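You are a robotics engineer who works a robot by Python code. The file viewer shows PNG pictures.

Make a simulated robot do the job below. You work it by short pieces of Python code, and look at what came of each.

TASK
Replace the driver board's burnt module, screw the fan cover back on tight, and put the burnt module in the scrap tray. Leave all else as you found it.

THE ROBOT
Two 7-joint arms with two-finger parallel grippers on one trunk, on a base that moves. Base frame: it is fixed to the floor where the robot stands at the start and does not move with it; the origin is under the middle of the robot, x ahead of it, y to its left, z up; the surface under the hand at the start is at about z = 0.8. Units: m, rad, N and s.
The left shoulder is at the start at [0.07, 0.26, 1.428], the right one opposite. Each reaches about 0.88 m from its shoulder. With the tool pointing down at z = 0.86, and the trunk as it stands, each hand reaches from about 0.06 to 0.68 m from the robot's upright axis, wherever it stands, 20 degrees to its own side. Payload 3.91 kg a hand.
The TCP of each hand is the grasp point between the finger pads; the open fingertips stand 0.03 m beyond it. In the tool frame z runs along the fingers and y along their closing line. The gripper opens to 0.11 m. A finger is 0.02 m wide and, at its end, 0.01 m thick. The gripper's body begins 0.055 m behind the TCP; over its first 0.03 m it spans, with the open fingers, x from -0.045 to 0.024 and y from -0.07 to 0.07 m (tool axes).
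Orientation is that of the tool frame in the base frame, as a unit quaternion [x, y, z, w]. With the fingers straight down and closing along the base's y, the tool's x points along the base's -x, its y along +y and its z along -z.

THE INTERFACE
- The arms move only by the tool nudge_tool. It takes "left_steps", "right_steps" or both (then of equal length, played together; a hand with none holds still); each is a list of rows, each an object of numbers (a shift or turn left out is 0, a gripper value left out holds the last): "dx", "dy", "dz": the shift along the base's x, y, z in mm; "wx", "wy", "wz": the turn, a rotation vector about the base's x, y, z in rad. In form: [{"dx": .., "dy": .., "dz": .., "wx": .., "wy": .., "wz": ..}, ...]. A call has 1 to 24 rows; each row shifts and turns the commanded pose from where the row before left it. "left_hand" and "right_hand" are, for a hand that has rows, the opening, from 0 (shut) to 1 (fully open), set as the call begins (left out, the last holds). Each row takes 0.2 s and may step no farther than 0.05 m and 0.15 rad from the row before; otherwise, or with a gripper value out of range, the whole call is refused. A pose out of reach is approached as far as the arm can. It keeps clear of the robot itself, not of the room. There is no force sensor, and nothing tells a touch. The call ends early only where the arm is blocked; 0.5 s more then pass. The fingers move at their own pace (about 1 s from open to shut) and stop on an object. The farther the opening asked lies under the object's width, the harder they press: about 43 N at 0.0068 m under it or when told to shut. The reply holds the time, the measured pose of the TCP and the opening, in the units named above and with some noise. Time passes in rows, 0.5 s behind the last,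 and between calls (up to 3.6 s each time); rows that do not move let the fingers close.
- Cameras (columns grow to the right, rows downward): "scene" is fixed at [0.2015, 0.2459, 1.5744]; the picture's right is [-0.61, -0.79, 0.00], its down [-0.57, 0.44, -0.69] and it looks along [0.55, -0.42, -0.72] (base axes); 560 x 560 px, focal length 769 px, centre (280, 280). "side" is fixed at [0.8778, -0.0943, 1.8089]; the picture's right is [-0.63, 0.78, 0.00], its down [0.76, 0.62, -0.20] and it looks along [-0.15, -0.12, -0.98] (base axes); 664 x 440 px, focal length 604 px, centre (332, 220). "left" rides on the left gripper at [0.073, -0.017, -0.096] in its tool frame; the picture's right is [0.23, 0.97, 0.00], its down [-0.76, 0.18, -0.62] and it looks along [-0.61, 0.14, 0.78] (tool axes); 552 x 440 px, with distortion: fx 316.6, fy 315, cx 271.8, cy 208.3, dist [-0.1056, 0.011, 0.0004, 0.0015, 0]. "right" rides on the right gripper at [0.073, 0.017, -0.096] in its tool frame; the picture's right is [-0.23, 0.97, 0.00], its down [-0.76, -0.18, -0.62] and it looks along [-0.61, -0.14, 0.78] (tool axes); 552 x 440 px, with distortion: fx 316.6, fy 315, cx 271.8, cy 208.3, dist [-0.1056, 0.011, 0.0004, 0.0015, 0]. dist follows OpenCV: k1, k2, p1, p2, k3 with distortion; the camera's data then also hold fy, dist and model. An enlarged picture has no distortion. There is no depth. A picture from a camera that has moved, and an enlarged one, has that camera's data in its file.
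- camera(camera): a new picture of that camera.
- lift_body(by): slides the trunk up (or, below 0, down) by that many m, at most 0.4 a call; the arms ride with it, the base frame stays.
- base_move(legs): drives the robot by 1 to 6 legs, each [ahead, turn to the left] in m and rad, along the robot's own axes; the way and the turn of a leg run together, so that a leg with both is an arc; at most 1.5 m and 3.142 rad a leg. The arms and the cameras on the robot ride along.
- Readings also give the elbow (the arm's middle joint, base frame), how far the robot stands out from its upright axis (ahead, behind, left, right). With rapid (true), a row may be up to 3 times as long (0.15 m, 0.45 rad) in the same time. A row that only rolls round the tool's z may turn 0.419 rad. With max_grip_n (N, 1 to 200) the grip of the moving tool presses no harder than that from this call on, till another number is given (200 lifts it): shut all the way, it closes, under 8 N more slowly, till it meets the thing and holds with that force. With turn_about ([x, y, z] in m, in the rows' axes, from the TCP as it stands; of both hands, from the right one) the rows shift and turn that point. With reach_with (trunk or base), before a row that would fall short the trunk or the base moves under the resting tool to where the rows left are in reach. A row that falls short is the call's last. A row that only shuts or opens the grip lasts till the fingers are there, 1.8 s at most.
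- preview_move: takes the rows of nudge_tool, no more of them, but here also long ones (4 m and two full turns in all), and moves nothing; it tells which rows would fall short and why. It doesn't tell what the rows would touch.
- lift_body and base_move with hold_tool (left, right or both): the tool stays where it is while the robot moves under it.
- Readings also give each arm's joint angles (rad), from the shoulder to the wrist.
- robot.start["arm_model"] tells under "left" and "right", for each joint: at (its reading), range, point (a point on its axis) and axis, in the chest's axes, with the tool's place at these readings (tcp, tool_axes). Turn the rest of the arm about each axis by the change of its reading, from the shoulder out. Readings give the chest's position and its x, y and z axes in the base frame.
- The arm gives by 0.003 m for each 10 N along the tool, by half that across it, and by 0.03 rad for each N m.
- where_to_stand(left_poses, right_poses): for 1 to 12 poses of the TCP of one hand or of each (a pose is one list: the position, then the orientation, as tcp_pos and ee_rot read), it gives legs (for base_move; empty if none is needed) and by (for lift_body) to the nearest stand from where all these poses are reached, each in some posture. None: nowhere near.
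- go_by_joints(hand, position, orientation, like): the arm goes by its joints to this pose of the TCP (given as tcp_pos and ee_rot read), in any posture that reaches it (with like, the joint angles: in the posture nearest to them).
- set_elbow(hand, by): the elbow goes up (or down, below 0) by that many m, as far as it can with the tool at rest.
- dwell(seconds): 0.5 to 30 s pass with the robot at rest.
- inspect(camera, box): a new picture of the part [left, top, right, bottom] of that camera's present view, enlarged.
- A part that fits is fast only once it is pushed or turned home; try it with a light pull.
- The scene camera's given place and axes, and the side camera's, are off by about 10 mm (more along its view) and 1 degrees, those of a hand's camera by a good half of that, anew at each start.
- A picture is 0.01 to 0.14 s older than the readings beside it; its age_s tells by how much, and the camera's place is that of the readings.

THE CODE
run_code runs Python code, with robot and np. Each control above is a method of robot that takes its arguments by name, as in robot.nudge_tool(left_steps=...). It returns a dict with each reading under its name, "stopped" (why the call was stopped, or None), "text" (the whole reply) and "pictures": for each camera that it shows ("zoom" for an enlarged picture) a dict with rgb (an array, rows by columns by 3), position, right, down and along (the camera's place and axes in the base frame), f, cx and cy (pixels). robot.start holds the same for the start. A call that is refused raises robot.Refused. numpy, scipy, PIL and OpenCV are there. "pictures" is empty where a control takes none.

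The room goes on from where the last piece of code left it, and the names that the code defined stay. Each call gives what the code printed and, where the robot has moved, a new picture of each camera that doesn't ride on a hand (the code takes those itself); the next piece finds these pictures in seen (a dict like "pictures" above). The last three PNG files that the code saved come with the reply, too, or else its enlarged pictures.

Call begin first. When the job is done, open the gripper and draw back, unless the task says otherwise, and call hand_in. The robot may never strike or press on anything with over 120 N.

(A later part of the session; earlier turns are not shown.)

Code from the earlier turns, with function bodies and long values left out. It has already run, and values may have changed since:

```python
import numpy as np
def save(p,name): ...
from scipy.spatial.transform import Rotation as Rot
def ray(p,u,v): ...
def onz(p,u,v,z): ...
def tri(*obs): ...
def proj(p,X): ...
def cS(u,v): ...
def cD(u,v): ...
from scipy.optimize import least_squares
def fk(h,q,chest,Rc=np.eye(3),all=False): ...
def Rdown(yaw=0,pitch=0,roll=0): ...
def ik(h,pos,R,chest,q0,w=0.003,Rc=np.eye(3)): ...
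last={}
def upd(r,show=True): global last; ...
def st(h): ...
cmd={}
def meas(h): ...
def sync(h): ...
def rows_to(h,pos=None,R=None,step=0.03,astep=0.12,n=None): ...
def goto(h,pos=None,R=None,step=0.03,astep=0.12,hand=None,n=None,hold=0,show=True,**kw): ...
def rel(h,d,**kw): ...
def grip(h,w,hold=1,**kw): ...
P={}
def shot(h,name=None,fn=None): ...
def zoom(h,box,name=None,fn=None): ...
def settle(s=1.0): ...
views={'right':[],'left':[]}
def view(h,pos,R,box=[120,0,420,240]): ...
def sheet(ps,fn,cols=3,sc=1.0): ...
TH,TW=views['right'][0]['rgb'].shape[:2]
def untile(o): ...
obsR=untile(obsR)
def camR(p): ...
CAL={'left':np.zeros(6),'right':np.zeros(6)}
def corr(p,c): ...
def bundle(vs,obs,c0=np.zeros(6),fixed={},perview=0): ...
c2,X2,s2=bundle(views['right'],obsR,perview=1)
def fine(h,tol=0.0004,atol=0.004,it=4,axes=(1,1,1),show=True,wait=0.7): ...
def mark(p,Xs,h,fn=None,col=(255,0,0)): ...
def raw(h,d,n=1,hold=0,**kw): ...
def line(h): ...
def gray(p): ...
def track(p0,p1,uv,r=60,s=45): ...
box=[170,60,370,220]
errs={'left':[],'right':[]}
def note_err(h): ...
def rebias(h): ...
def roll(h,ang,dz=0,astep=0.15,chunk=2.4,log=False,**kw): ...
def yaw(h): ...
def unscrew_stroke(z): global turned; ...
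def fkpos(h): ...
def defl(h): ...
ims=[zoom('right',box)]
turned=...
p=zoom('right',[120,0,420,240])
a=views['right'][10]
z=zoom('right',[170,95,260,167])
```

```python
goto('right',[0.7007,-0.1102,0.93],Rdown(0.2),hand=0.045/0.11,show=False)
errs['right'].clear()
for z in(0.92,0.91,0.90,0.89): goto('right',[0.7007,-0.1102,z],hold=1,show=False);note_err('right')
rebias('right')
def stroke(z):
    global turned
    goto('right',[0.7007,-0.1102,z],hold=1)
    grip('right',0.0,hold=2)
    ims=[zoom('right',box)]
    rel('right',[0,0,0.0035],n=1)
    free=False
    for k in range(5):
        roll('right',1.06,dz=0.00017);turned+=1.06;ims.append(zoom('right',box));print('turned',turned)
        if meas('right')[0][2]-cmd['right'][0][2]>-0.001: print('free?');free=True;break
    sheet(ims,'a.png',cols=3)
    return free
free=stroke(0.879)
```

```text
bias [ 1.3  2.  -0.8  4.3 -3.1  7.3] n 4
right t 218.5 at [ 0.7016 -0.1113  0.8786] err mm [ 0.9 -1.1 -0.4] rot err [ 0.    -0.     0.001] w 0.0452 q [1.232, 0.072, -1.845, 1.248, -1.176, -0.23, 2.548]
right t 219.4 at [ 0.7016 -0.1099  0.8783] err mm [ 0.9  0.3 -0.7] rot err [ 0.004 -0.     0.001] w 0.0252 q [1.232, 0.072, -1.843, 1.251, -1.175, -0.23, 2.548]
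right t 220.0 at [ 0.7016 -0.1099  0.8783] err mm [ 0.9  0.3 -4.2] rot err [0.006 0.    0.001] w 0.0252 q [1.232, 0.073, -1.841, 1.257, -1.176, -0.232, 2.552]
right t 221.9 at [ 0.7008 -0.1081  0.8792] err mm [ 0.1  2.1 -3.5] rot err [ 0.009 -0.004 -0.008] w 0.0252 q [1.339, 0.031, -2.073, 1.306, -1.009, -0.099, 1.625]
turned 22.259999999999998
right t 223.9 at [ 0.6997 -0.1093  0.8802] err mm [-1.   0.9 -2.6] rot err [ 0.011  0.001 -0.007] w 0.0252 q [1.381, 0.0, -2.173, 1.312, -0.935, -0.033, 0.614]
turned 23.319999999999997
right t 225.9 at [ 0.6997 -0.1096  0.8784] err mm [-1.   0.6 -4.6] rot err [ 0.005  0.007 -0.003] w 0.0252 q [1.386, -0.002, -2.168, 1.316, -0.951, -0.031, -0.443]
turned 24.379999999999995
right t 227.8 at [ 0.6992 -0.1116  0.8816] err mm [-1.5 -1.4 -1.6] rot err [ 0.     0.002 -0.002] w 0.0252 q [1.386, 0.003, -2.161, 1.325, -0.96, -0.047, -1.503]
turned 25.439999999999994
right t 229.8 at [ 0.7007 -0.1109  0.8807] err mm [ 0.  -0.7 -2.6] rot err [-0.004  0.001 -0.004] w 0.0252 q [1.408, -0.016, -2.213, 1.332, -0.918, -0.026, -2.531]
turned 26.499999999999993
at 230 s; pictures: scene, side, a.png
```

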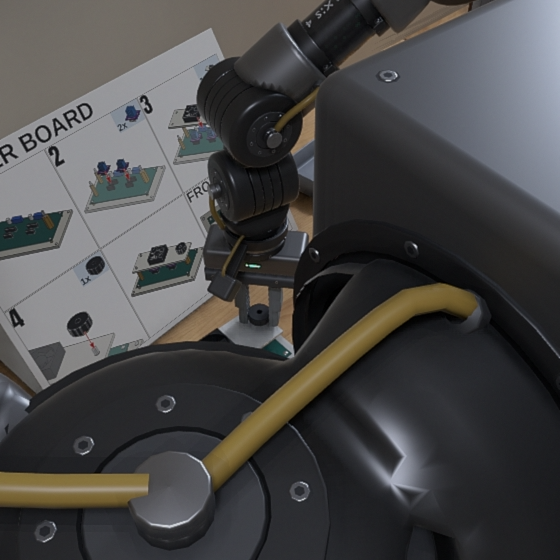

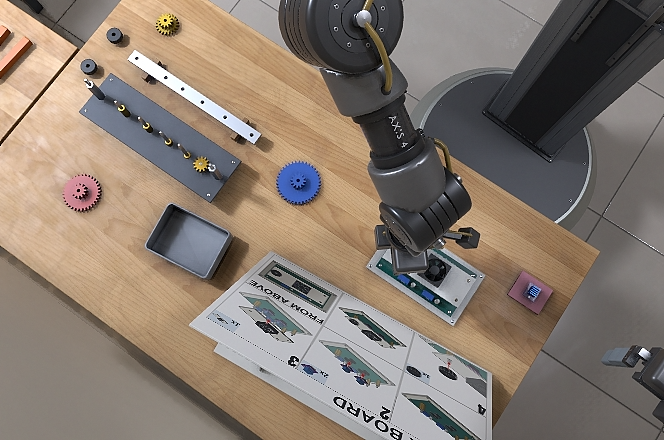

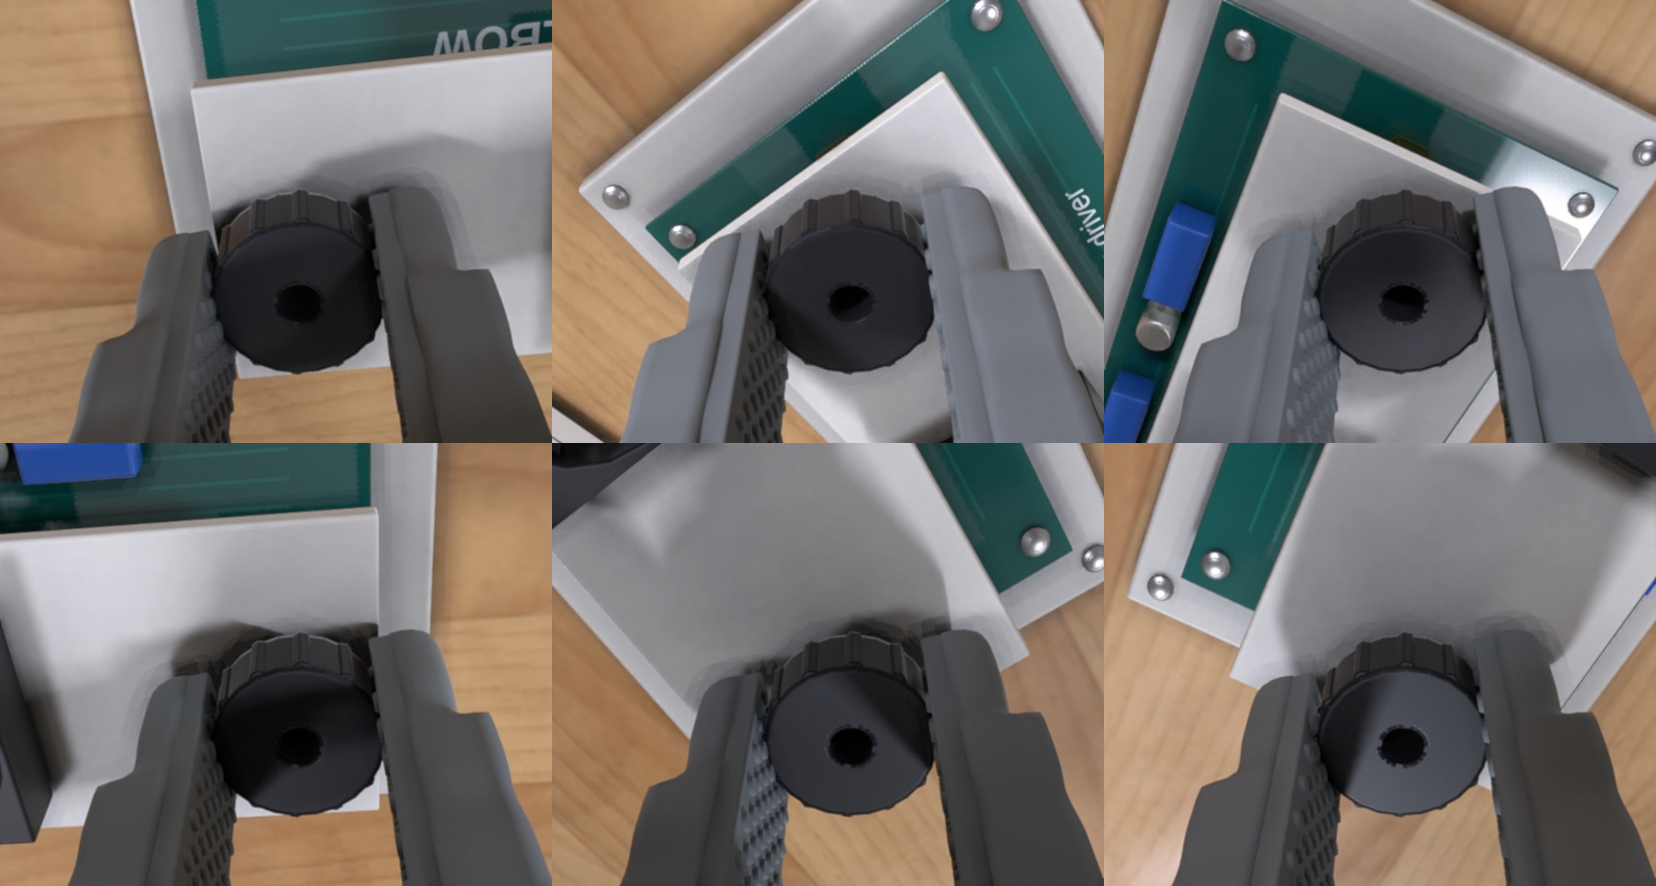

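```python
a=zoom('right',box)
rel('right',[0,0,0.003],n=2,hold=1);print(last['chest position'])
b=zoom('right',box)
q=corr(a,CAL['right'])
for k in('pNR','cNR'):
    uv=proj(q,X2[k]);print(k,uv,track(a,b,uv,r=22,s=25),'expected if free',proj(q,X2[k]-[0,0,0.003])-uv)
sheet([a,b],'a.png',cols=2)
```

```text
right t 230.5 at [ 0.7006 -0.1114  0.8847] err mm [-0.1 -1.2 -1.6] rot err [-0.005 -0.003 -0.006] w 0.0252 q [1.414, -0.012, -2.21, 1.344, -0.92, -0.028, -2.525]
[0.2006, -0.0592, 1.3719]
pNR [112.4145 122.2356] (array([ 3.1383, -5.504 ], dtype=float32), 0.9880734086036682) expected if free [ 2.4008 -5.3419]
cNR [125.9318 229.6732] (array([ 2.1102, -6.495 ], dtype=float32), 0.9920210838317871) expected if free [ 2.4774 -7.5895]
at 231 s; pictures: scene, side, a.png
```

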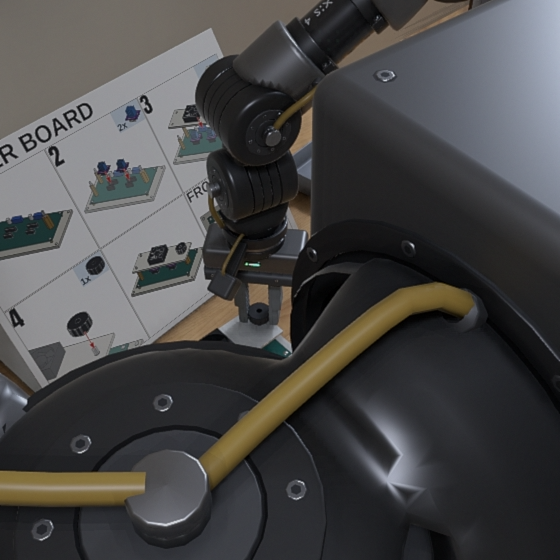

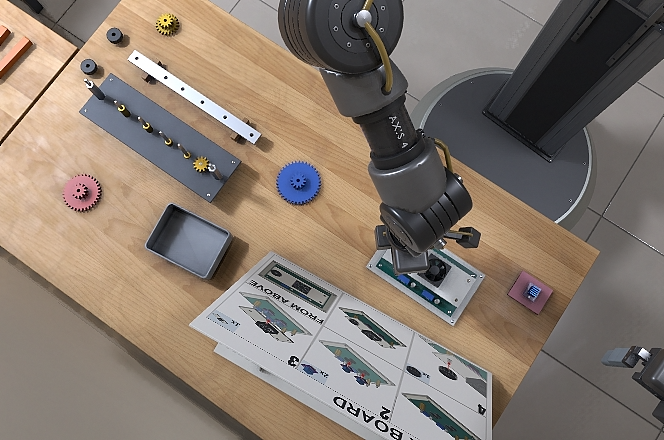

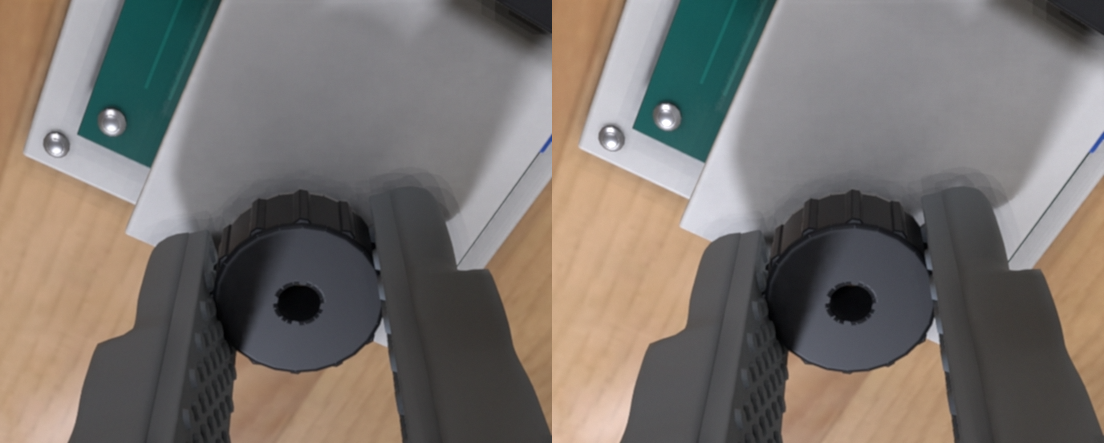

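```python
P['nutfree']=b;P['nutfree0']=a;NUTPOSE=cmd['right']
rel('right',[0,0,0.012],step=0.003,hold=1);P['nutup']=zoom('right',box)
rel('right',[0,0,0.04],step=0.01,hold=1);P['nutup2']=zoom('right',box)
roll('right',-4.6,astep=0.25)
goto('right',[0.66,-0.27,0.97],Rdown(1.2))
settle(1)
p=zoom('right',[120,0,420,240])
d=zoom('side',[360,205,500,335])
sheet([P['nutup'],P['nutup2'],p],'a.png');save(d,'b.png')
```

```text
right t 231.8 at [ 0.7001 -0.1107  0.8978] err mm [-0.6 -0.5 -0.5] rot err [-0.007  0.004 -0.006] w 0.0252 q [1.44, -0.007, -2.197, 1.372, -0.941, -0.017, -2.506]
right t 233.0 at [ 0.6985 -0.1104  0.938 ] err mm [-2.2 -0.2 -0.4] rot err [-0.005  0.003 -0.006] w 0.0252 q [1.517, 0.019, -2.155, 1.47, -0.988, -0.003, -2.456]
right t 235.5 at [ 0.6985 -0.1119  0.9361] err mm [-2.2 -1.7 -2.2] rot err [ 0.002  0.002 -0.006] w 0.0252 q [1.356, 0.091, -1.852, 1.405, -1.244, -0.155, -0.305]
right t 237.9 at [ 0.6985 -0.1113  0.9364] err mm [-2.2 -1.1 -2. ] rot err [-0.001 -0.005 -0.001] w 0.0252 q [1.346, 0.101, -1.826, 1.415, -1.257, -0.18, 1.986]
right t 239.7 at [ 0.6568 -0.272   0.9713] err mm [-3.2 -2.   1.3] rot err [-0.005 -0.003 -0.003] w 0.0252 q [1.482, 0.525, -1.953, 1.894, -1.189, -0.211, 1.726]
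at 241 s; pictures: scene, side, a.png, b.png
```

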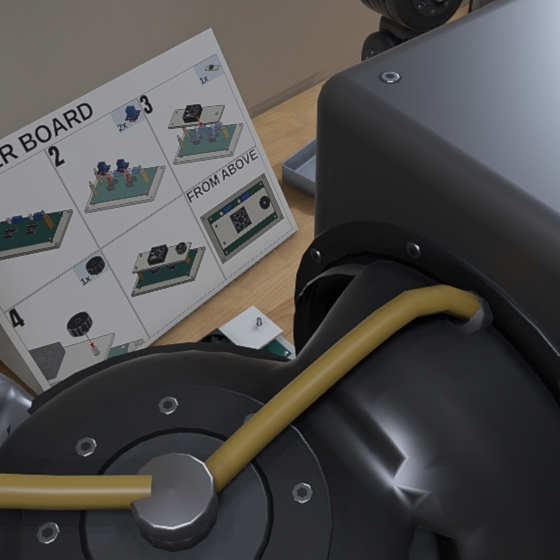

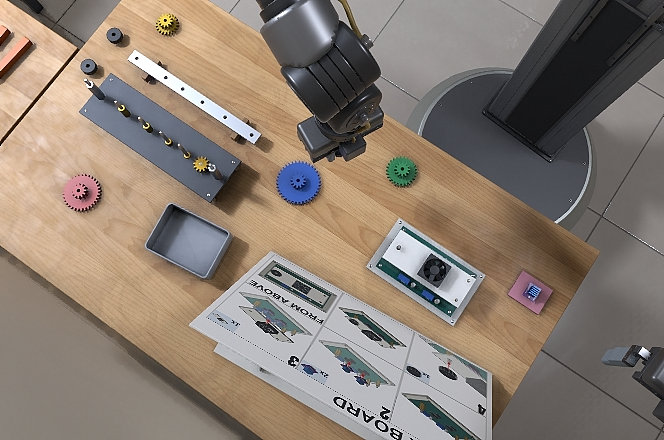

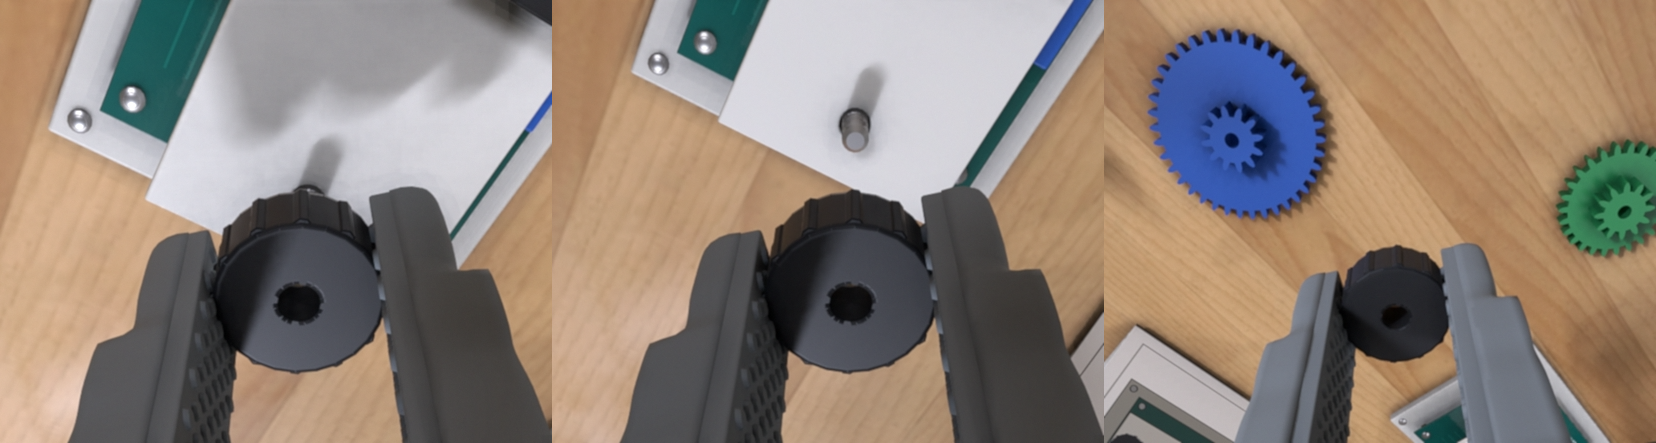

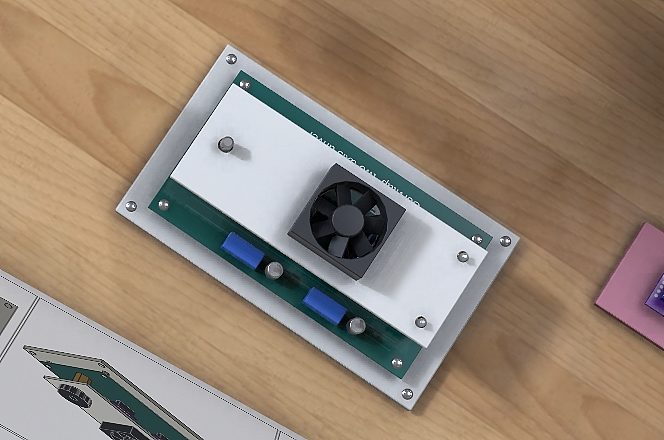

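```python
goto('right',[0.62,-0.33,1.0],Rdown(1.2),show=False)
settle(0.5);sync('left')
goto('left',[0.66,0.12,1.0],Rdown(-0.4))
BL=[130,0,430,240]
errs['left'].clear()
for pos,R in [([0.68,-0.03,0.96],Rdown(-0.25)),([0.68,-0.02,0.95],Rdown(-0.9)),([0.69,-0.01,0.95],Rdown(-1.5)),([0.70,-0.01,0.95],Rdown(-2.2)),([0.71,-0.03,0.95],Rdown(-3.0)),
              ([0.69,0.05,0.95],Rdown(-1.5,-0.45,0)),([0.64,0.0,0.94],Rdown(-0.6,-0.4,0)),([0.68,0.02,0.95],Rdown(-0.5,0,-0.45)),([0.72,-0.02,0.96],Rdown(-0.5,0.25,-0.1))]:
    view('left',pos,R,BL);note_err('left')
rebias('left')
sheet(views['left'],'a.png')
```

```text
left t 243.9 at [0.6593 0.1202 1.0029] err mm [-0.7  0.2  2.9] rot err [ 0.     0.    -0.001] w 0.11 q [1.52, 0.433, -1.915, 1.887, -1.236, -0.155, 2.597]
0 [ 0.6817 -0.0304  0.9602] [ 1.7 -0.4  0.2] [1.401, 0.035, -1.883, 1.47, -1.234, -0.138, 2.749]
1 [ 0.6815 -0.0201  0.9484] [ 1.5 -0.1 -1.6] [1.447, 0.031, -2.007, 1.491, -1.122, -0.089, 2.129]
2 [ 0.6908 -0.0094  0.9495] [ 0.8  0.6 -0.5] [1.511, 0.021, -2.121, 1.496, -1.018, -0.017, 1.548]
3 [ 0.7001 -0.0099  0.9473] [ 0.1  0.1 -2.7] [1.583, -0.03, -2.251, 1.484, -0.894, 0.066, 0.897]
4 [ 0.7111 -0.0304  0.9491] [ 1.1 -0.4 -0.9] [1.566, -0.075, -2.22, 1.391, -0.932, 0.105, 0.07]
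5 [0.6916 0.0519 0.9489] [ 1.6  1.9 -1.1] [1.318, 0.524, -1.852, 1.709, -0.764, -0.096, 1.145]
6 [0.6413 0.0014 0.9374] [ 1.3  1.4 -2.6] [1.213, 0.321, -1.801, 1.932, -1.065, -0.761, 2.395]
7 [0.6811 0.022  0.9467] [ 1.1  2.  -3.3] [1.25, 0.375, -1.669, 1.48, -1.079, 0.103, 2.129]
8 [ 0.7231 -0.0203  0.96  ] [ 3.1 -0.3  0. ] [1.445, -0.119, -2.023, 0.956, -1.288, 0.361, 2.171]
bias [ 1.4  0.5 -1.4 -1.3 -0.9 -0.2] n 9
at 274 s; pictures: scene, side, a.png
```

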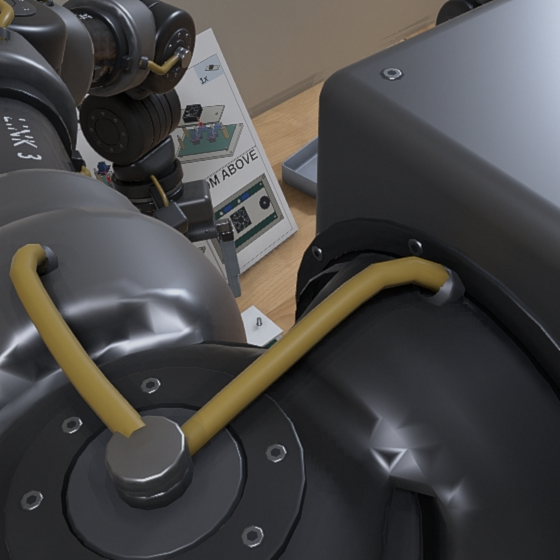

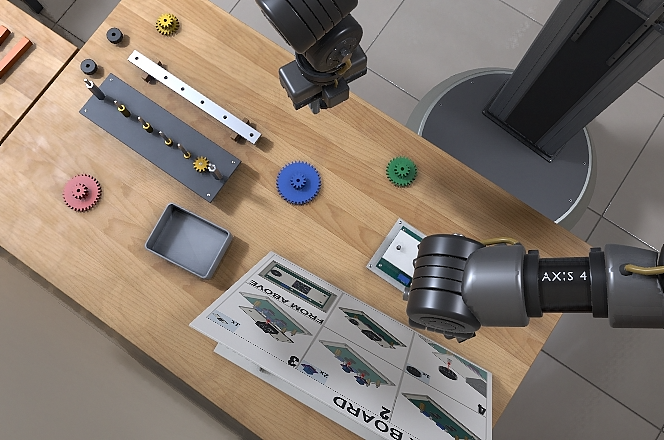

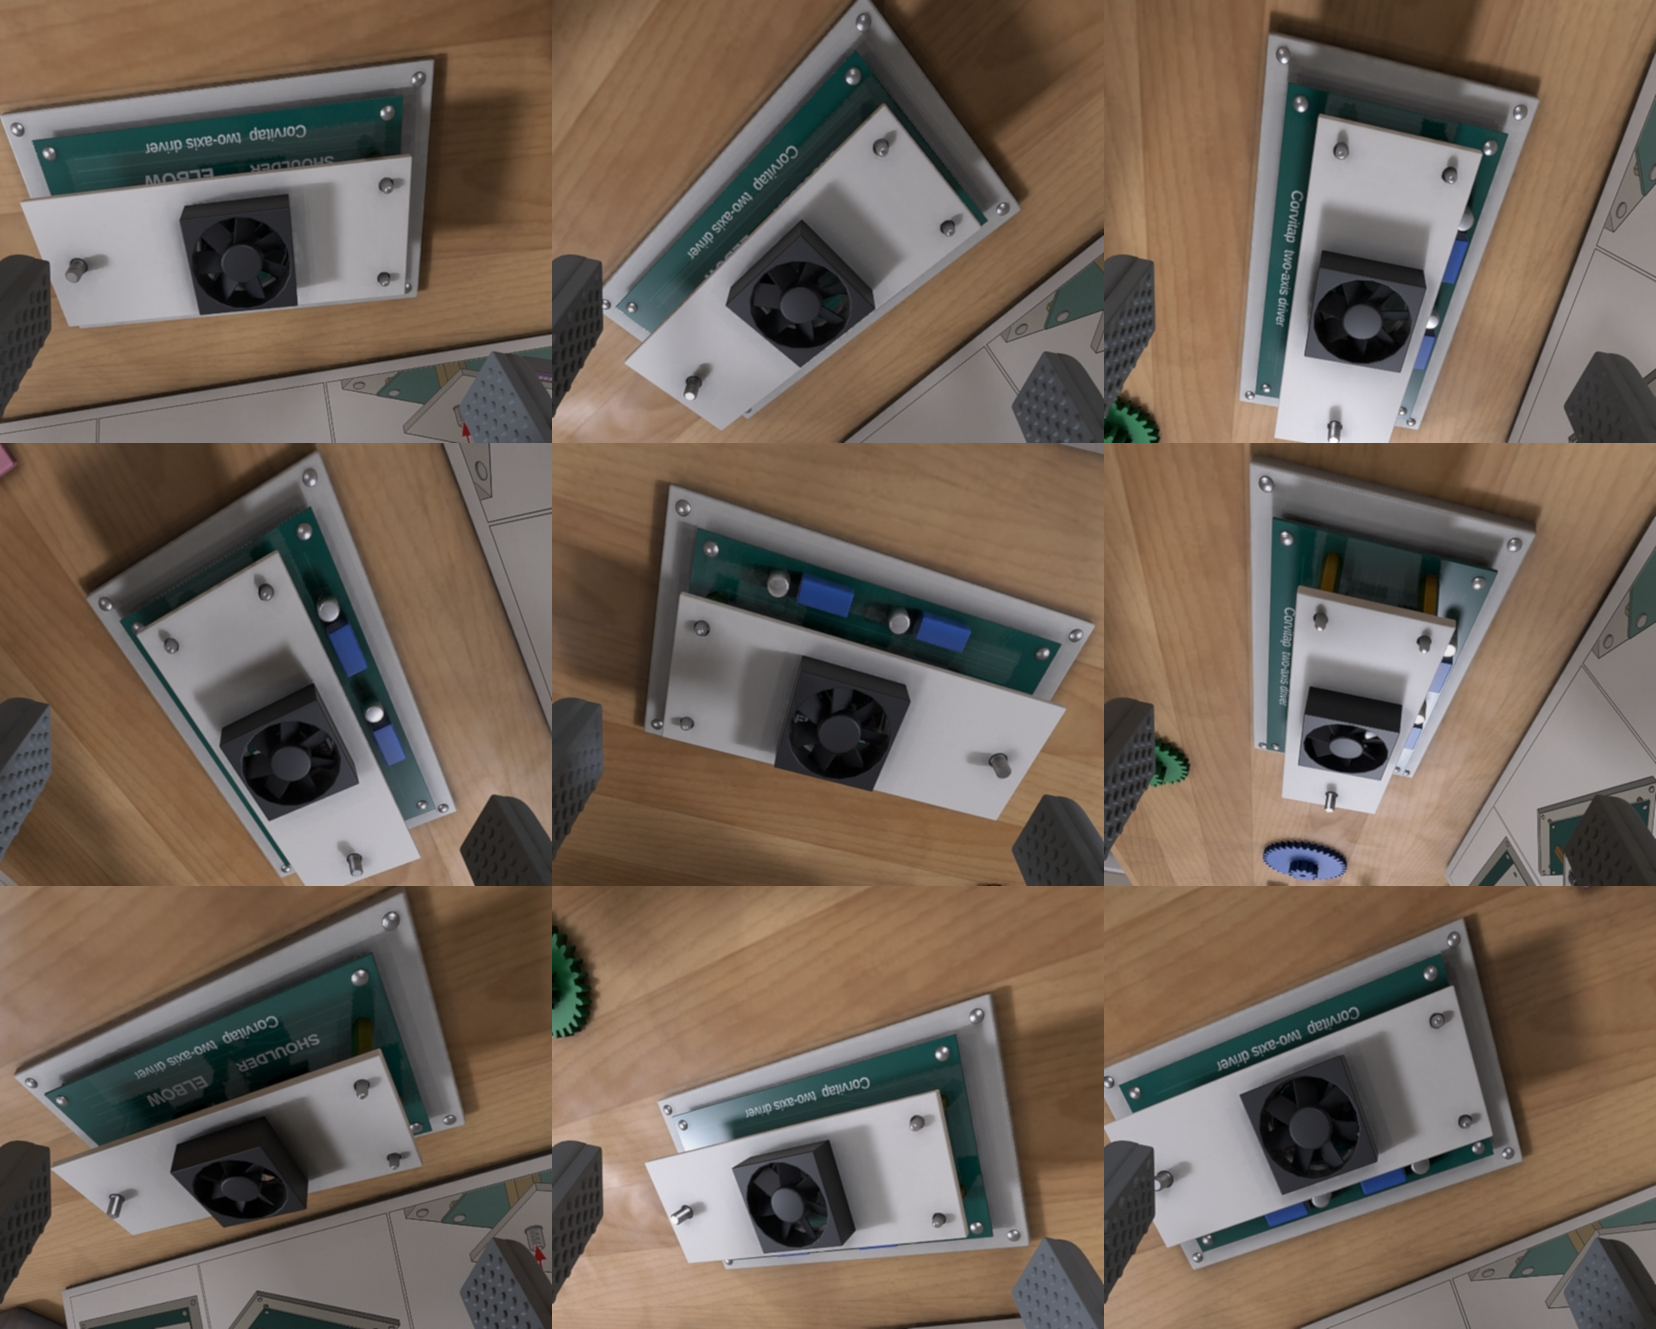

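```python
obsL=untile({
'sNR':{0:(17,129),1:(605,305),2:(1249,395),3:(285,868),5:(1262,746),6:(30,1083),7:(667,1110),8:(1109,1082)},
'sFR':{2:(1411,422),3:(443,808),4:(1075,635),5:(1406,772),8:(1197,1257)},
'sNL':{0:(419,78),1:(863,20),2:(1283,54),3:(105,603),4:(657,723),5:(1266,483),6:(391,919),7:(976,1016),8:(1453,938)},
'sFL':{0:(408,287),1:(1002,208),2:(1519,111),3:(309,477),4:(683,507),5:(1514,544),6:(449,1119),7:(1013,1234),8:(1508,1153)},
'pNR':{0:(49,153),1:(631,307),2:(1266,388),5:(1275,746),6:(62,1100),7:(683,1125),8:(1134,1093)},
'pFR':{2:(1403,411),3:(421,804),4:(1043,653),8:(1207,1239)},
'pNL':{0:(387,112),1:(853,75),2:(1300,103),5:(1286,538),6:(360,977),7:(942,1053),8:(1430,972)},
'pFL':{2:(1490,147),3:(304,531),4:(711,549),5:(1478,583),7:(976,1228),8:(1478,1148)},
'hub':{0:(241,263),1:(800,304),2:(1362,321),3:(290,762),4:(840,733),5:(1345,747),6:(239,1190),7:(788,1202),8:(1309,1127)},
'cNR':{0:(22,203),1:(625,363),4:(996,820),5:(1283,797),6:(52,1168),7:(646,1163)},
'cFR':{0:(68,326),1:(722,430),3:(419,858),4:(1065,709),5:(1374,813),6:(133,1234),7:(689,1262),8:(1169,1246)},
'cNL':{0:(411,157),1:(884,105),2:(1319,116),3:(137,631),4:(663,735),5:(1298,592),6:(381,1054),7:(938,1092),8:(1452,986)},
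'cFL':{1:(982,226),2:(1481,153),3:(276,553),4:(680,594),5:(1455,624),6:(422,1166),7:(966,1237),8:(1492,1136)},
'fFR':{0:(198,314),1:(801,366),2:(1399,372),3:(358,781),4:(909,699),5:(1385,780),6:(222,1227),7:(764,1253),8:(1283,1195)},
'fFL':{0:(297,305),1:(874,308),3:(315,699),4:(799,671),7:(839,1244),8:(1378,1160)},
'fNR':{0:(181,222),1:(727,301),2:(1305,356),3:(269,820),4:(873,791),5:(1299,765),6:(171,1169),7:(732,1168),8:(1241,1095)},
})
# views 4 and 3 look from the far side: name their fan corners by geometry below
for k in('fFR','fFL','fNR'): obsL.pop(k)
obsL['cNR'].pop(4);obsL['cFR'][4]=(1065-TW,709-TH);obsL['cNR'][4]=(996-TW,820-TH)
cl,XL,s=bundle(views['left'],obsL,perview=1)
for k,v in XL.items(): print(k,v,((v-X2[k])*1000).round(1) if k in X2 else '')
print((s.x[6+3*len(XL):].reshape(-1,6)*1000).round(1))
CAL['left']=cl
p=views['left'][-1];tp,tR=p['tcp'];print(tR.T@(p['position']-tp),tR.T@(corr(p,cl)['position']-tp))
```

```text
rms 0.7811698073656248 cal [-0.0018 -0.0071  0.0094  0.0065 -0.0095 -0.0045] sd [0.0008 0.0011 0.0034 0.0029 0.0042 0.0052]
sNR [ 0.6579 -0.1338  0.807 ] [1.4 2.8 3.3]
sFR [ 0.7481 -0.126   0.8063] [-1.3  2.1  2.4]
sNL [0.6434 0.0271 0.8058] [ 1.7 -2.2  2.1]
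sFL [0.7335 0.0351 0.8056] [-1.  -3.2  3. ]
pNR [ 0.6656 -0.1206  0.8138] [1.2 2.  1.9]
pFR [ 0.7383 -0.1145  0.8131] [-1.   1.4  0.9]
pNL [0.6533 0.015  0.814 ] 
pFL [0.7262 0.0215 0.8139] 
hub [ 0.6948 -0.0418  0.8568] [ 0.1 -0.6  0.7]
cNR [ 0.6755 -0.1239  0.8438] [1.2 2.5 1.9]
cFR [ 0.7293 -0.1192  0.8437] [-0.7  2.3  1.8]
cNL [0.662  0.0194 0.843 ] [ 0.9 -2.5  1. ]
cFL [0.7164 0.0244 0.8435] [-0.3 -2.3  1.4]
[[-0.1 -0.3 -0.7  1.1 -0.3 -0.3]
 [ 0.3 -0.2 -0.   0.6  0.5  0.5]
 [ 1.8  0.1 -0.  -0.2  0.7  0.3]
 [ 0.2 -0.  -0.2  0.2  0.6 -0.4]
 [-0.5  0.5  0.3 -1.1 -0.8 -0.1]
 [ 0.1 -0.1  0.1  0.4  0.1  0.4]
 [-0.1 -0.   0.1 -0.   0.  -0.4]
 [-0.3 -0.  -0.2  0.  -0.3 -0.3]
 [-0.1  0.6  0.4 -1.8 -0.5  0.3]]
[ 0.0746 -0.017  -0.0948] [ 0.0739 -0.0186 -0.083 ]
at 274 s; pictures: none, as the robot has not moved
```

```python
MOUNT={}
for h,sg in(('left',-1),('right',1)):
    Ms=[];ts=[]
    for p in views[h]:
        tp,tR=p['tcp'];Ms.append(tR.T@camR(p));ts.append(tR.T@(p['position']-tp))
    M=Rot.from_matrix(Ms).mean().as_matrix();MOUNT[h]=(np.array([0.073,0.017*sg,-0.096]),M);print(h,np.mean(ts,0),np.std(ts,0),M.T)
def posed(p,h,pose):
    q=dict(p);t,M=MOUNT[h];q['position']=pose[0]+pose[1]@t;q['right'],q['down'],q['along']=(pose[1]@M).T;return q
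def blend(h):
    out=[];b=np.mean([p['tcp'][0]-p['cmd'][0] for p in views[h]],0)
    for p in views[h]:
        a=posed(p,h,p['tcp']);c=posed(p,h,(p['cmd'][0]+b,p['cmd'][1]));q=dict(p)
        q['position']=(a['position']+p['position']+2*c['position'])/4
        q['right'],q['down'],q['along']=Rot.from_matrix([camR(a),camR(p),camR(c),camR(c)]).mean().as_matrix().T
        out.append(q)
    return out
VB={h:blend(h) for h in('left','right')};OB={'left':obsL,'right':obsR}
names=sorted(set(obsL)|set(obsR));X0=np.array([X2[k] if k in X2 else XL[k] for k in names])
def fj(x):
    X=dict(zip(names,x[12:12+3*len(names)].reshape(-1,3)));dv=x[12+3*len(names):].reshape(-1,6);e=list((dv/np.array([.0004]*3+[.0015]*3)).ravel());j=0
    for hi,h in enumerate(('left','right')):
        c=x[6*hi:6*hi+6];cs=[]
        for v in VB[h]: cs.append(corr(corr(v,c),dv[j]));j+=1
        for k,d in OB[h].items():
            for i,uv in d.items(): e+=list((proj(cs[i],X[k])-uv)/0.8)
        e+=list(c[:3]/0.005)+list(c[3:]/0.01)
    return np.array(e)
s=least_squares(fj,np.r_[CAL['left'],CAL['right'],X0.ravel(),np.zeros(6*(len(VB['left'])+len(VB['right'])))],x_scale=0.001,loss='soft_l1',max_nfev=25)
print(np.sqrt(np.mean(s.fun**2)),s.x[:6],s.x[6:12],np.sqrt(np.diag(np.linalg.inv(s.jac.T@s.jac)))[:12])
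XJ=dict(zip(names,s.x[12:12+3*len(names)].reshape(-1,3)))
for k,v in XJ.items(): print(k,v)
CAL['left']=s.x[:6];CAL['right']=s.x[6:12]
for h in CAL: print(h,MOUNT[h][0]+MOUNT[h][1]@CAL[h][:3])
print('len',np.linalg.norm(XJ['sNL']-XJ['sNR']),np.linalg.norm(XJ['sFL']-XJ['sNL']),np.linalg.norm(XJ['cNL']-XJ['cNR']),np.linalg.norm(XJ['cFL']-XJ['cNL']))
for a,b in(('sNL','sNR'),('sFL','sFR'),('cNL','cNR'),('cFL','cFR'),('pNL','pNR')):
    d=XJ[a]-XJ[b];print(a,np.arctan2(-d[0],d[1]))
```

```text
left [ 0.0727 -0.0171 -0.0951] [0.0009 0.0008 0.0008] [[ 0.2274  0.9738 -0.0001]
 [-0.7616  0.1778 -0.6232]
 [-0.6069  0.1418  0.7821]]
right [ 0.0725  0.0169 -0.0957] [0.001  0.0009 0.0008] [[-0.2278  0.9737  0.0004]
 [-0.7615 -0.1779 -0.6233]
 [-0.6068 -0.1422  0.782 ]]
0.7524559468896078 [-0.0009 -0.0054  0.0063  0.0067 -0.0162  0.0015] [-0.0019  0.0062  0.0013 -0.0002 -0.0057 -0.0084] [0.0006 0.0007 0.0014 0.0021 0.0026 0.0028 0.0005 0.0007 0.0013 0.0018 0.0024 0.0027]
cFL [0.717  0.0248 0.8449]
cFR [ 0.729  -0.1214  0.8445]
cNL [0.662  0.0202 0.8446]
cNR [ 0.6742 -0.1258  0.8445]
hub [ 0.6948 -0.0422  0.8584]
nut [ 0.7006 -0.11    0.8609]
pFL [0.727  0.0217 0.8149]
pFR [ 0.7382 -0.1159  0.8146]
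pNL [0.6531 0.0157 0.8148]
pNR [ 0.6644 -0.122   0.8145]
sFL [0.7345 0.0355 0.8065]
sFR [ 0.7481 -0.1281  0.8068]
sNL [0.6431 0.0281 0.8066]
sNR [ 0.6565 -0.1358  0.8069]
left [ 0.0731 -0.0179 -0.0877]
right [ 0.0679  0.0138 -0.0988]
len 0.1644017110095405 0.0917431083103389 0.14648232271735973 0.055194010756824355
sNL 0.08215429961018171
sFL 0.08277350191311297
cNL 0.08329506508617551
cFL 0.08178989010344048
pNL 0.08161090901193606
at 274 s; pictures: none, as the robot has not moved
```

```python
BY=0.0825;FAN=XJ['hub'].copy()
goto('left',[FAN[0],FAN[1],0.94],Rdown(-0.2),hand=0.06/0.11,show=False)
errs['left'].clear()
goto('left',[FAN[0],FAN[1],0.91],Rdown(BY),hold=1);note_err('left')
for z in(0.905,0.90,0.895): goto('left',[FAN[0],FAN[1],z],hold=1);note_err('left')
rebias('left');goto('left',[FAN[0],FAN[1],0.895],Rdown(BY),hold=1)
BW=[90,0,450,240]
p=zoom('left',BW);tp,tR=cmd['left'];w=last['left_width']/2
mark(p,[XJ[k] for k in('hub','cNL','cNR','cFL','cFR')]+[tp+tR@np.array([a,b,0.03]) for a in(-.01,.01) for b in(-w,w)],'left','a.png')
shot('left',fn='b.png');0
```

```text
left t 276.1 at [ 0.6958 -0.0418  0.9091] err mm [ 1.   0.4 -0.9] rot err [-0.     0.004  0.002] w 0.0602 q [1.293, -0.017, -1.861, 1.257, -1.216, -0.175, 2.93]
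left t 276.8 at [ 0.6947 -0.0407  0.9049] err mm [-0.1  1.5 -0.1] rot err [-0.     0.004 -0.   ] w 0.0602 q [1.3, -0.023, -1.89, 1.257, -1.192, -0.162, 2.936]
left t 277.6 at [ 0.6934 -0.0422  0.8983] err mm [-1.4 -0.  -1.7] rot err [-0.     0.002 -0.002] w 0.0602 q [1.29, -0.028, -1.895, 1.239, -1.183, -0.164, 2.925]
left t 278.3 at [ 0.6944 -0.0415  0.8949] err mm [-0.4  0.7 -0.1] rot err [-0.     0.002 -0.002] w 0.0602 q [1.283, -0.03, -1.899, 1.225, -1.175, -0.164, 2.915]
bias [-0.2  0.6 -0.7 -0.1  3.  -1. ] n 4
left t 279.0 at [ 0.6954 -0.0421  0.8962] err mm [0.6 0.1 1.2] rot err [-0.     0.002 -0.002] w 0.0602 q [1.285, -0.03, -1.897, 1.227, -1.178, -0.164, 2.916]
at 279 s; pictures: scene, side, a.png, b.png
```

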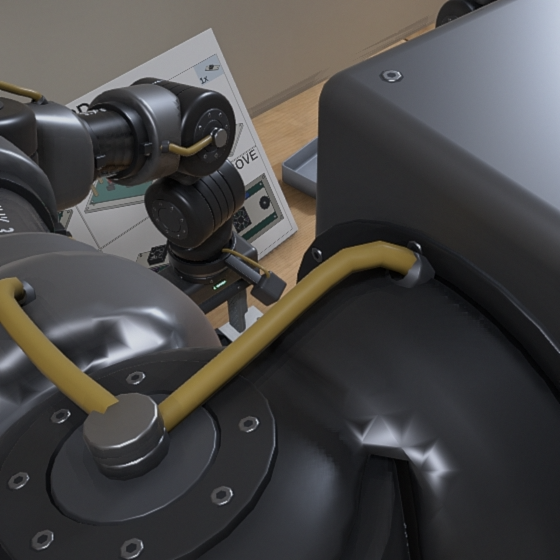

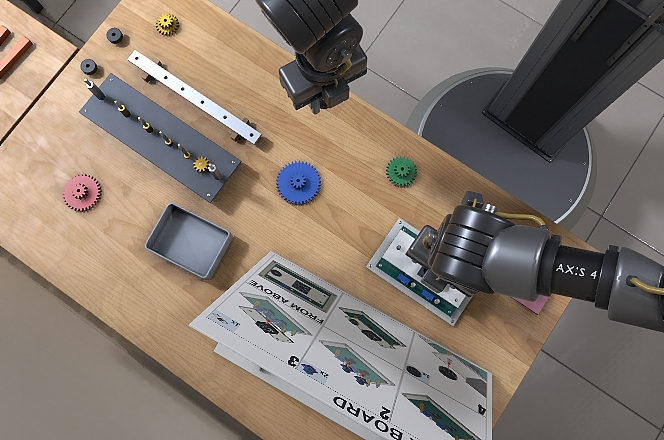

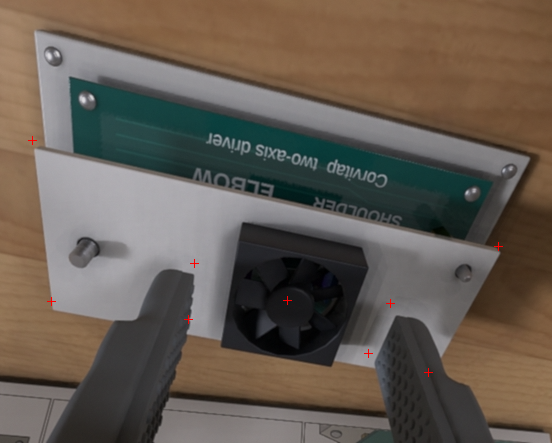

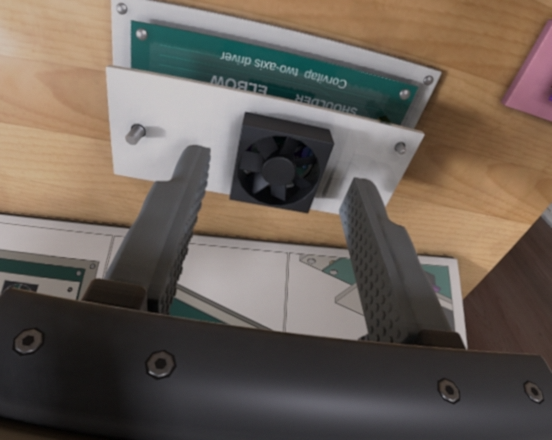

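```python
P['fan_above']=p
goto('left',[FAN[0],FAN[1],0.879],step=0.006,hold=1)
a=zoom('left',BW)
grip('left',0.0,hold=2,max_grip_n=30)
BW2=[70,20,470,280]
b=zoom('left',BW,'cover_seated');COVERPOSE=cmd['left']
sheet([a,b],'a.png',cols=2)
```

```text
left t 280.0 at [ 0.6945 -0.0402  0.879 ] err mm [-0.3  2.   0. ] rot err [-0.     0.002 -0.   ] w 0.0602 q [1.234, -0.031, -1.868, 1.171, -1.18, -0.201, 2.859]
left t 281.5 at [ 0.6951 -0.042   0.8802] err mm [0.3 0.2 1.2] rot err [ 0.004 -0.002 -0.002] w 0.0392 q [1.234, -0.035, -1.869, 1.175, -1.182, -0.208, 2.864]
at 282 s; pictures: scene, side, a.png
```

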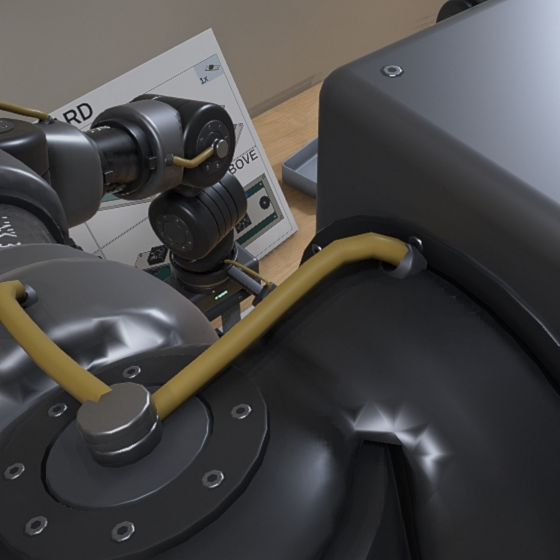

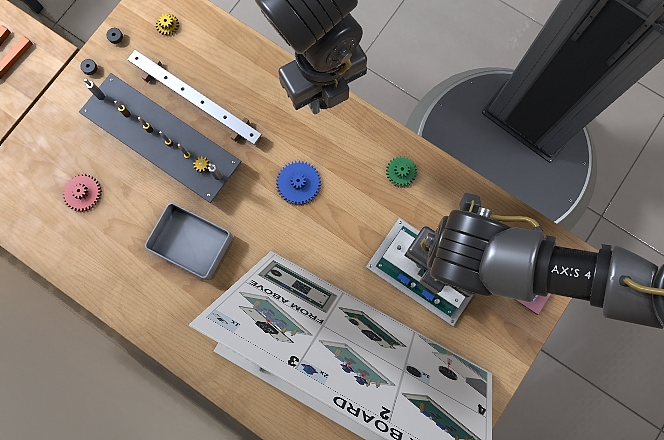

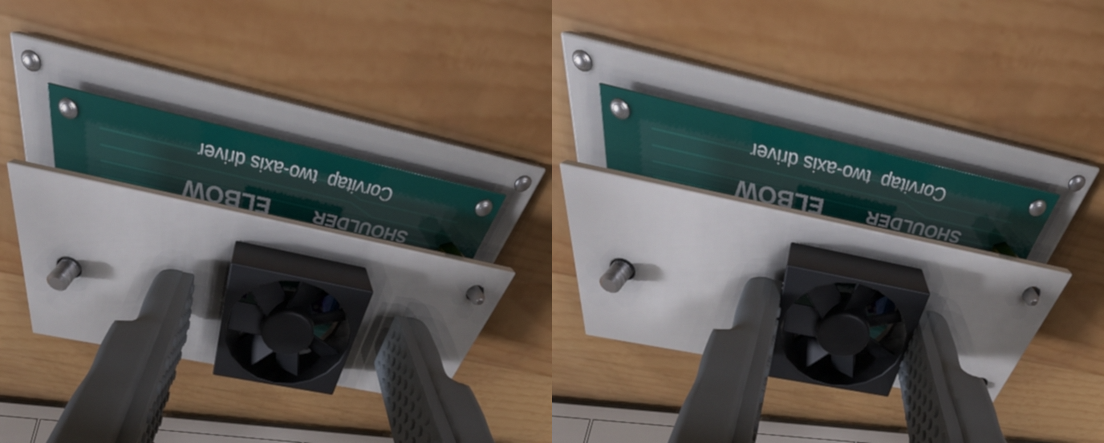

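```python
cov_refs=[]
for dz in(0.003,0.003,0.004,0.004,0.006,0.01):
    rel('left',[0,0,dz],n=2,hold=1);cov_refs.append(zoom('left',BW))
sheet(cov_refs,'a.png',cols=3)
```

```text
left t 282.3 at [ 0.6943 -0.0414  0.8826] err mm [-0.5  0.8  0.6] rot err [ 0.006 -0.002 -0.002] w 0.0392 q [1.237, -0.037, -1.866, 1.176, -1.19, -0.206, 2.868]
left t 283.0 at [ 0.6949 -0.0416  0.8854] err mm [0.1 0.6 0.4] rot err [ 0.006  0.    -0.002] w 0.0392 q [1.241, -0.033, -1.862, 1.183, -1.196, -0.206, 2.873]
left t 283.7 at [ 0.6952 -0.0423  0.8895] err mm [ 0.4 -0.1  0.5] rot err [ 0.006 -0.002 -0.002] w 0.0392 q [1.248, -0.031, -1.855, 1.194, -1.204, -0.206, 2.88]
left t 284.4 at [ 0.6942 -0.0408  0.8933] err mm [-0.6  1.4  0.3] rot err [ 0.006 -0.002 -0.002] w 0.0392 q [1.253, -0.028, -1.85, 1.21, -1.213, -0.208, 2.889]
left t 285.2 at [ 0.6945 -0.0408  0.9008] err mm [-0.3  1.4  1.8] rot err [ 0.006 -0.002 -0.002] w 0.0392 q [1.265, -0.023, -1.84, 1.225, -1.227, -0.206, 2.901]
left t 286.0 at [ 0.6932 -0.0422  0.9103] err mm [-1.6 -0.   1.3] rot err [ 0.006  0.    -0.002] w 0.0392 q [1.278, -0.017, -1.826, 1.251, -1.248, -0.206, 2.918]
at 286 s; pictures: scene, side, a.png
```

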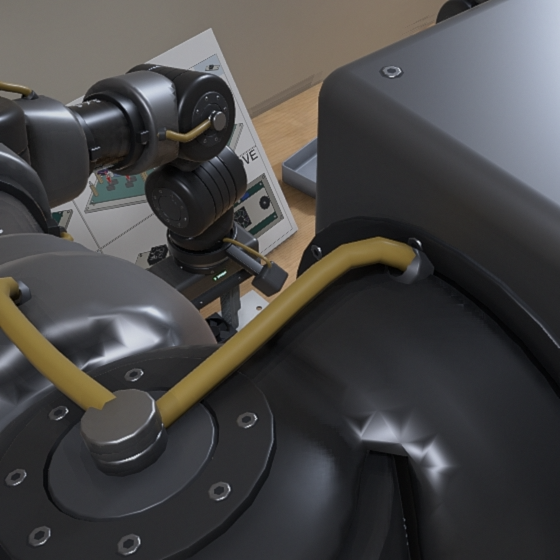

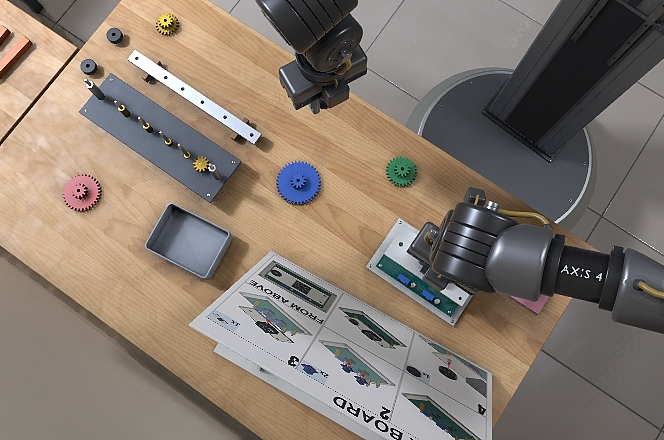

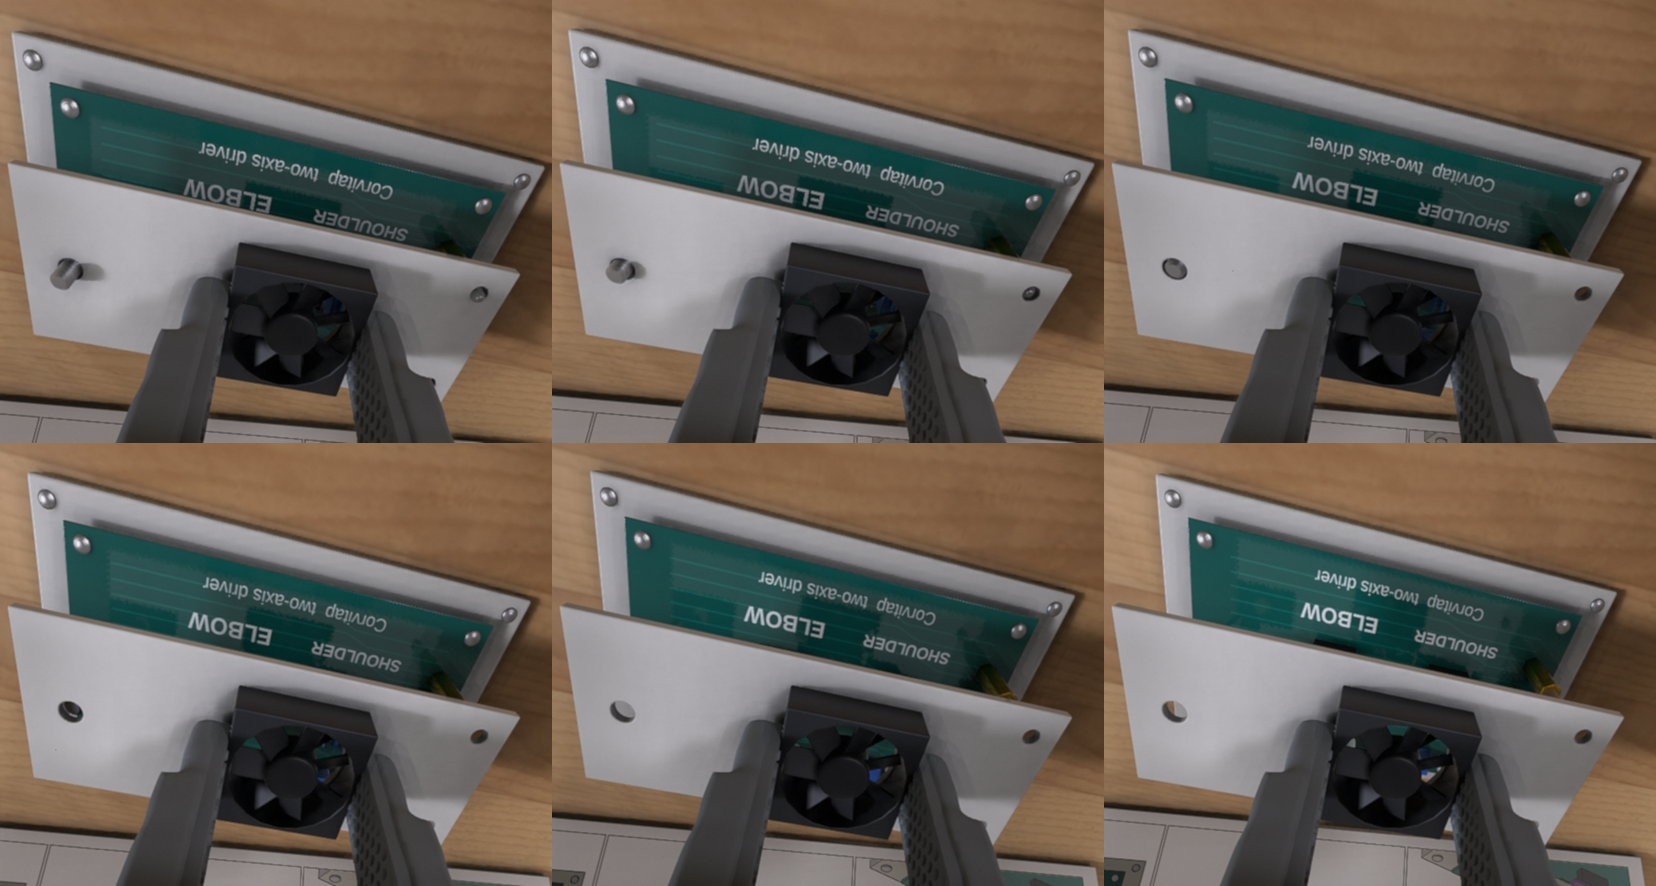

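```python
rel('left',[0,0,0.02],show=False)
rows,_=rows_to('left',[0.575,-0.035,0.93],Rdown(-0.2));print(robot.preview_move(left_steps=rows)['text'])
goto('left',[0.575,-0.035,0.93],Rdown(-0.2))
goto('left',[0.575,-0.035,0.85],step=0.015,hold=1)
zoom('left',BW,fn='a.png');zoom('side',[370,150,560,330],fn='b.png');0
```

```text
left hand would fall short: row 3, 4 (row 3: joint 5, 7 at its end (1 is at the shoulder); short by 0.01 m and 0.017 rad; another posture of the arm reaches the last pose; with reach_with the robot looks for a place from which the rows are in reach)
!! clock: 287.8
left_tcp_pos: [0.6098, -0.0381, 0.9268]
left_ee_rot: [0.059, 0.998, 0.0, 0.003]
left_width: 0.0392
left_joint angles: [1.189, 0.052, -1.696, 1.623, -1.445, -0.394, 3.014]
left_elbow: [0.6157, 0.1917, 1.2272]
left hand out of reach, approached as far as the arm can: row 3 (row 3: joint 5, 7 at its end (1 is at the shoulder); short by 0.008 m and 0.017 rad)
right_tcp_pos: [0.6208, -0.332, 0.9994]
right_ee_rot: [-0.563, 0.826, -0.002, 0.0]
right_width: 0.0252
right_joint angles: [1.531, 0.719, -1.955, 2.094, -1.227, -0.232, 1.724]
right_elbow: [0.5766, -0.5436, 1.3445]
left joints allow a turn about the tool's z of: [6.283, 0.0]
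trunk travel left (down, up): [-0.882, 0.058]
robot x, y, heading: [0.2005, -0.0578, 0.004]
stands out: [0.494, 0.284, 0.324, 0.564]
chest position: [0.1992, -0.0608, 1.3714]
chest axes: [[1.0, 0.0072, -0.0002], [-0.0072, 1.0, 0.0004], [0.0002, -0.0004, 1.0]]
Traceback (most recent call last):
  File "code38", line 4, in <module>
    goto('left',[0.575,-0.035,0.93],Rdown(-0.2))
    ~~~~^^^^^^^^^^^^^^^^^^^^^^^^^^^^^^^^^^^^^^^^
  File "code9", line 22, in goto
    print('!!',r['text']);sync(h);raise RuntimeError('move fell short')
                                  ^^^^^^^^^^^^^^^^^^^^^^^^^^^^^^^^^^^^^
RuntimeError: move fell short
at 288 s; pictures: scene, side
```

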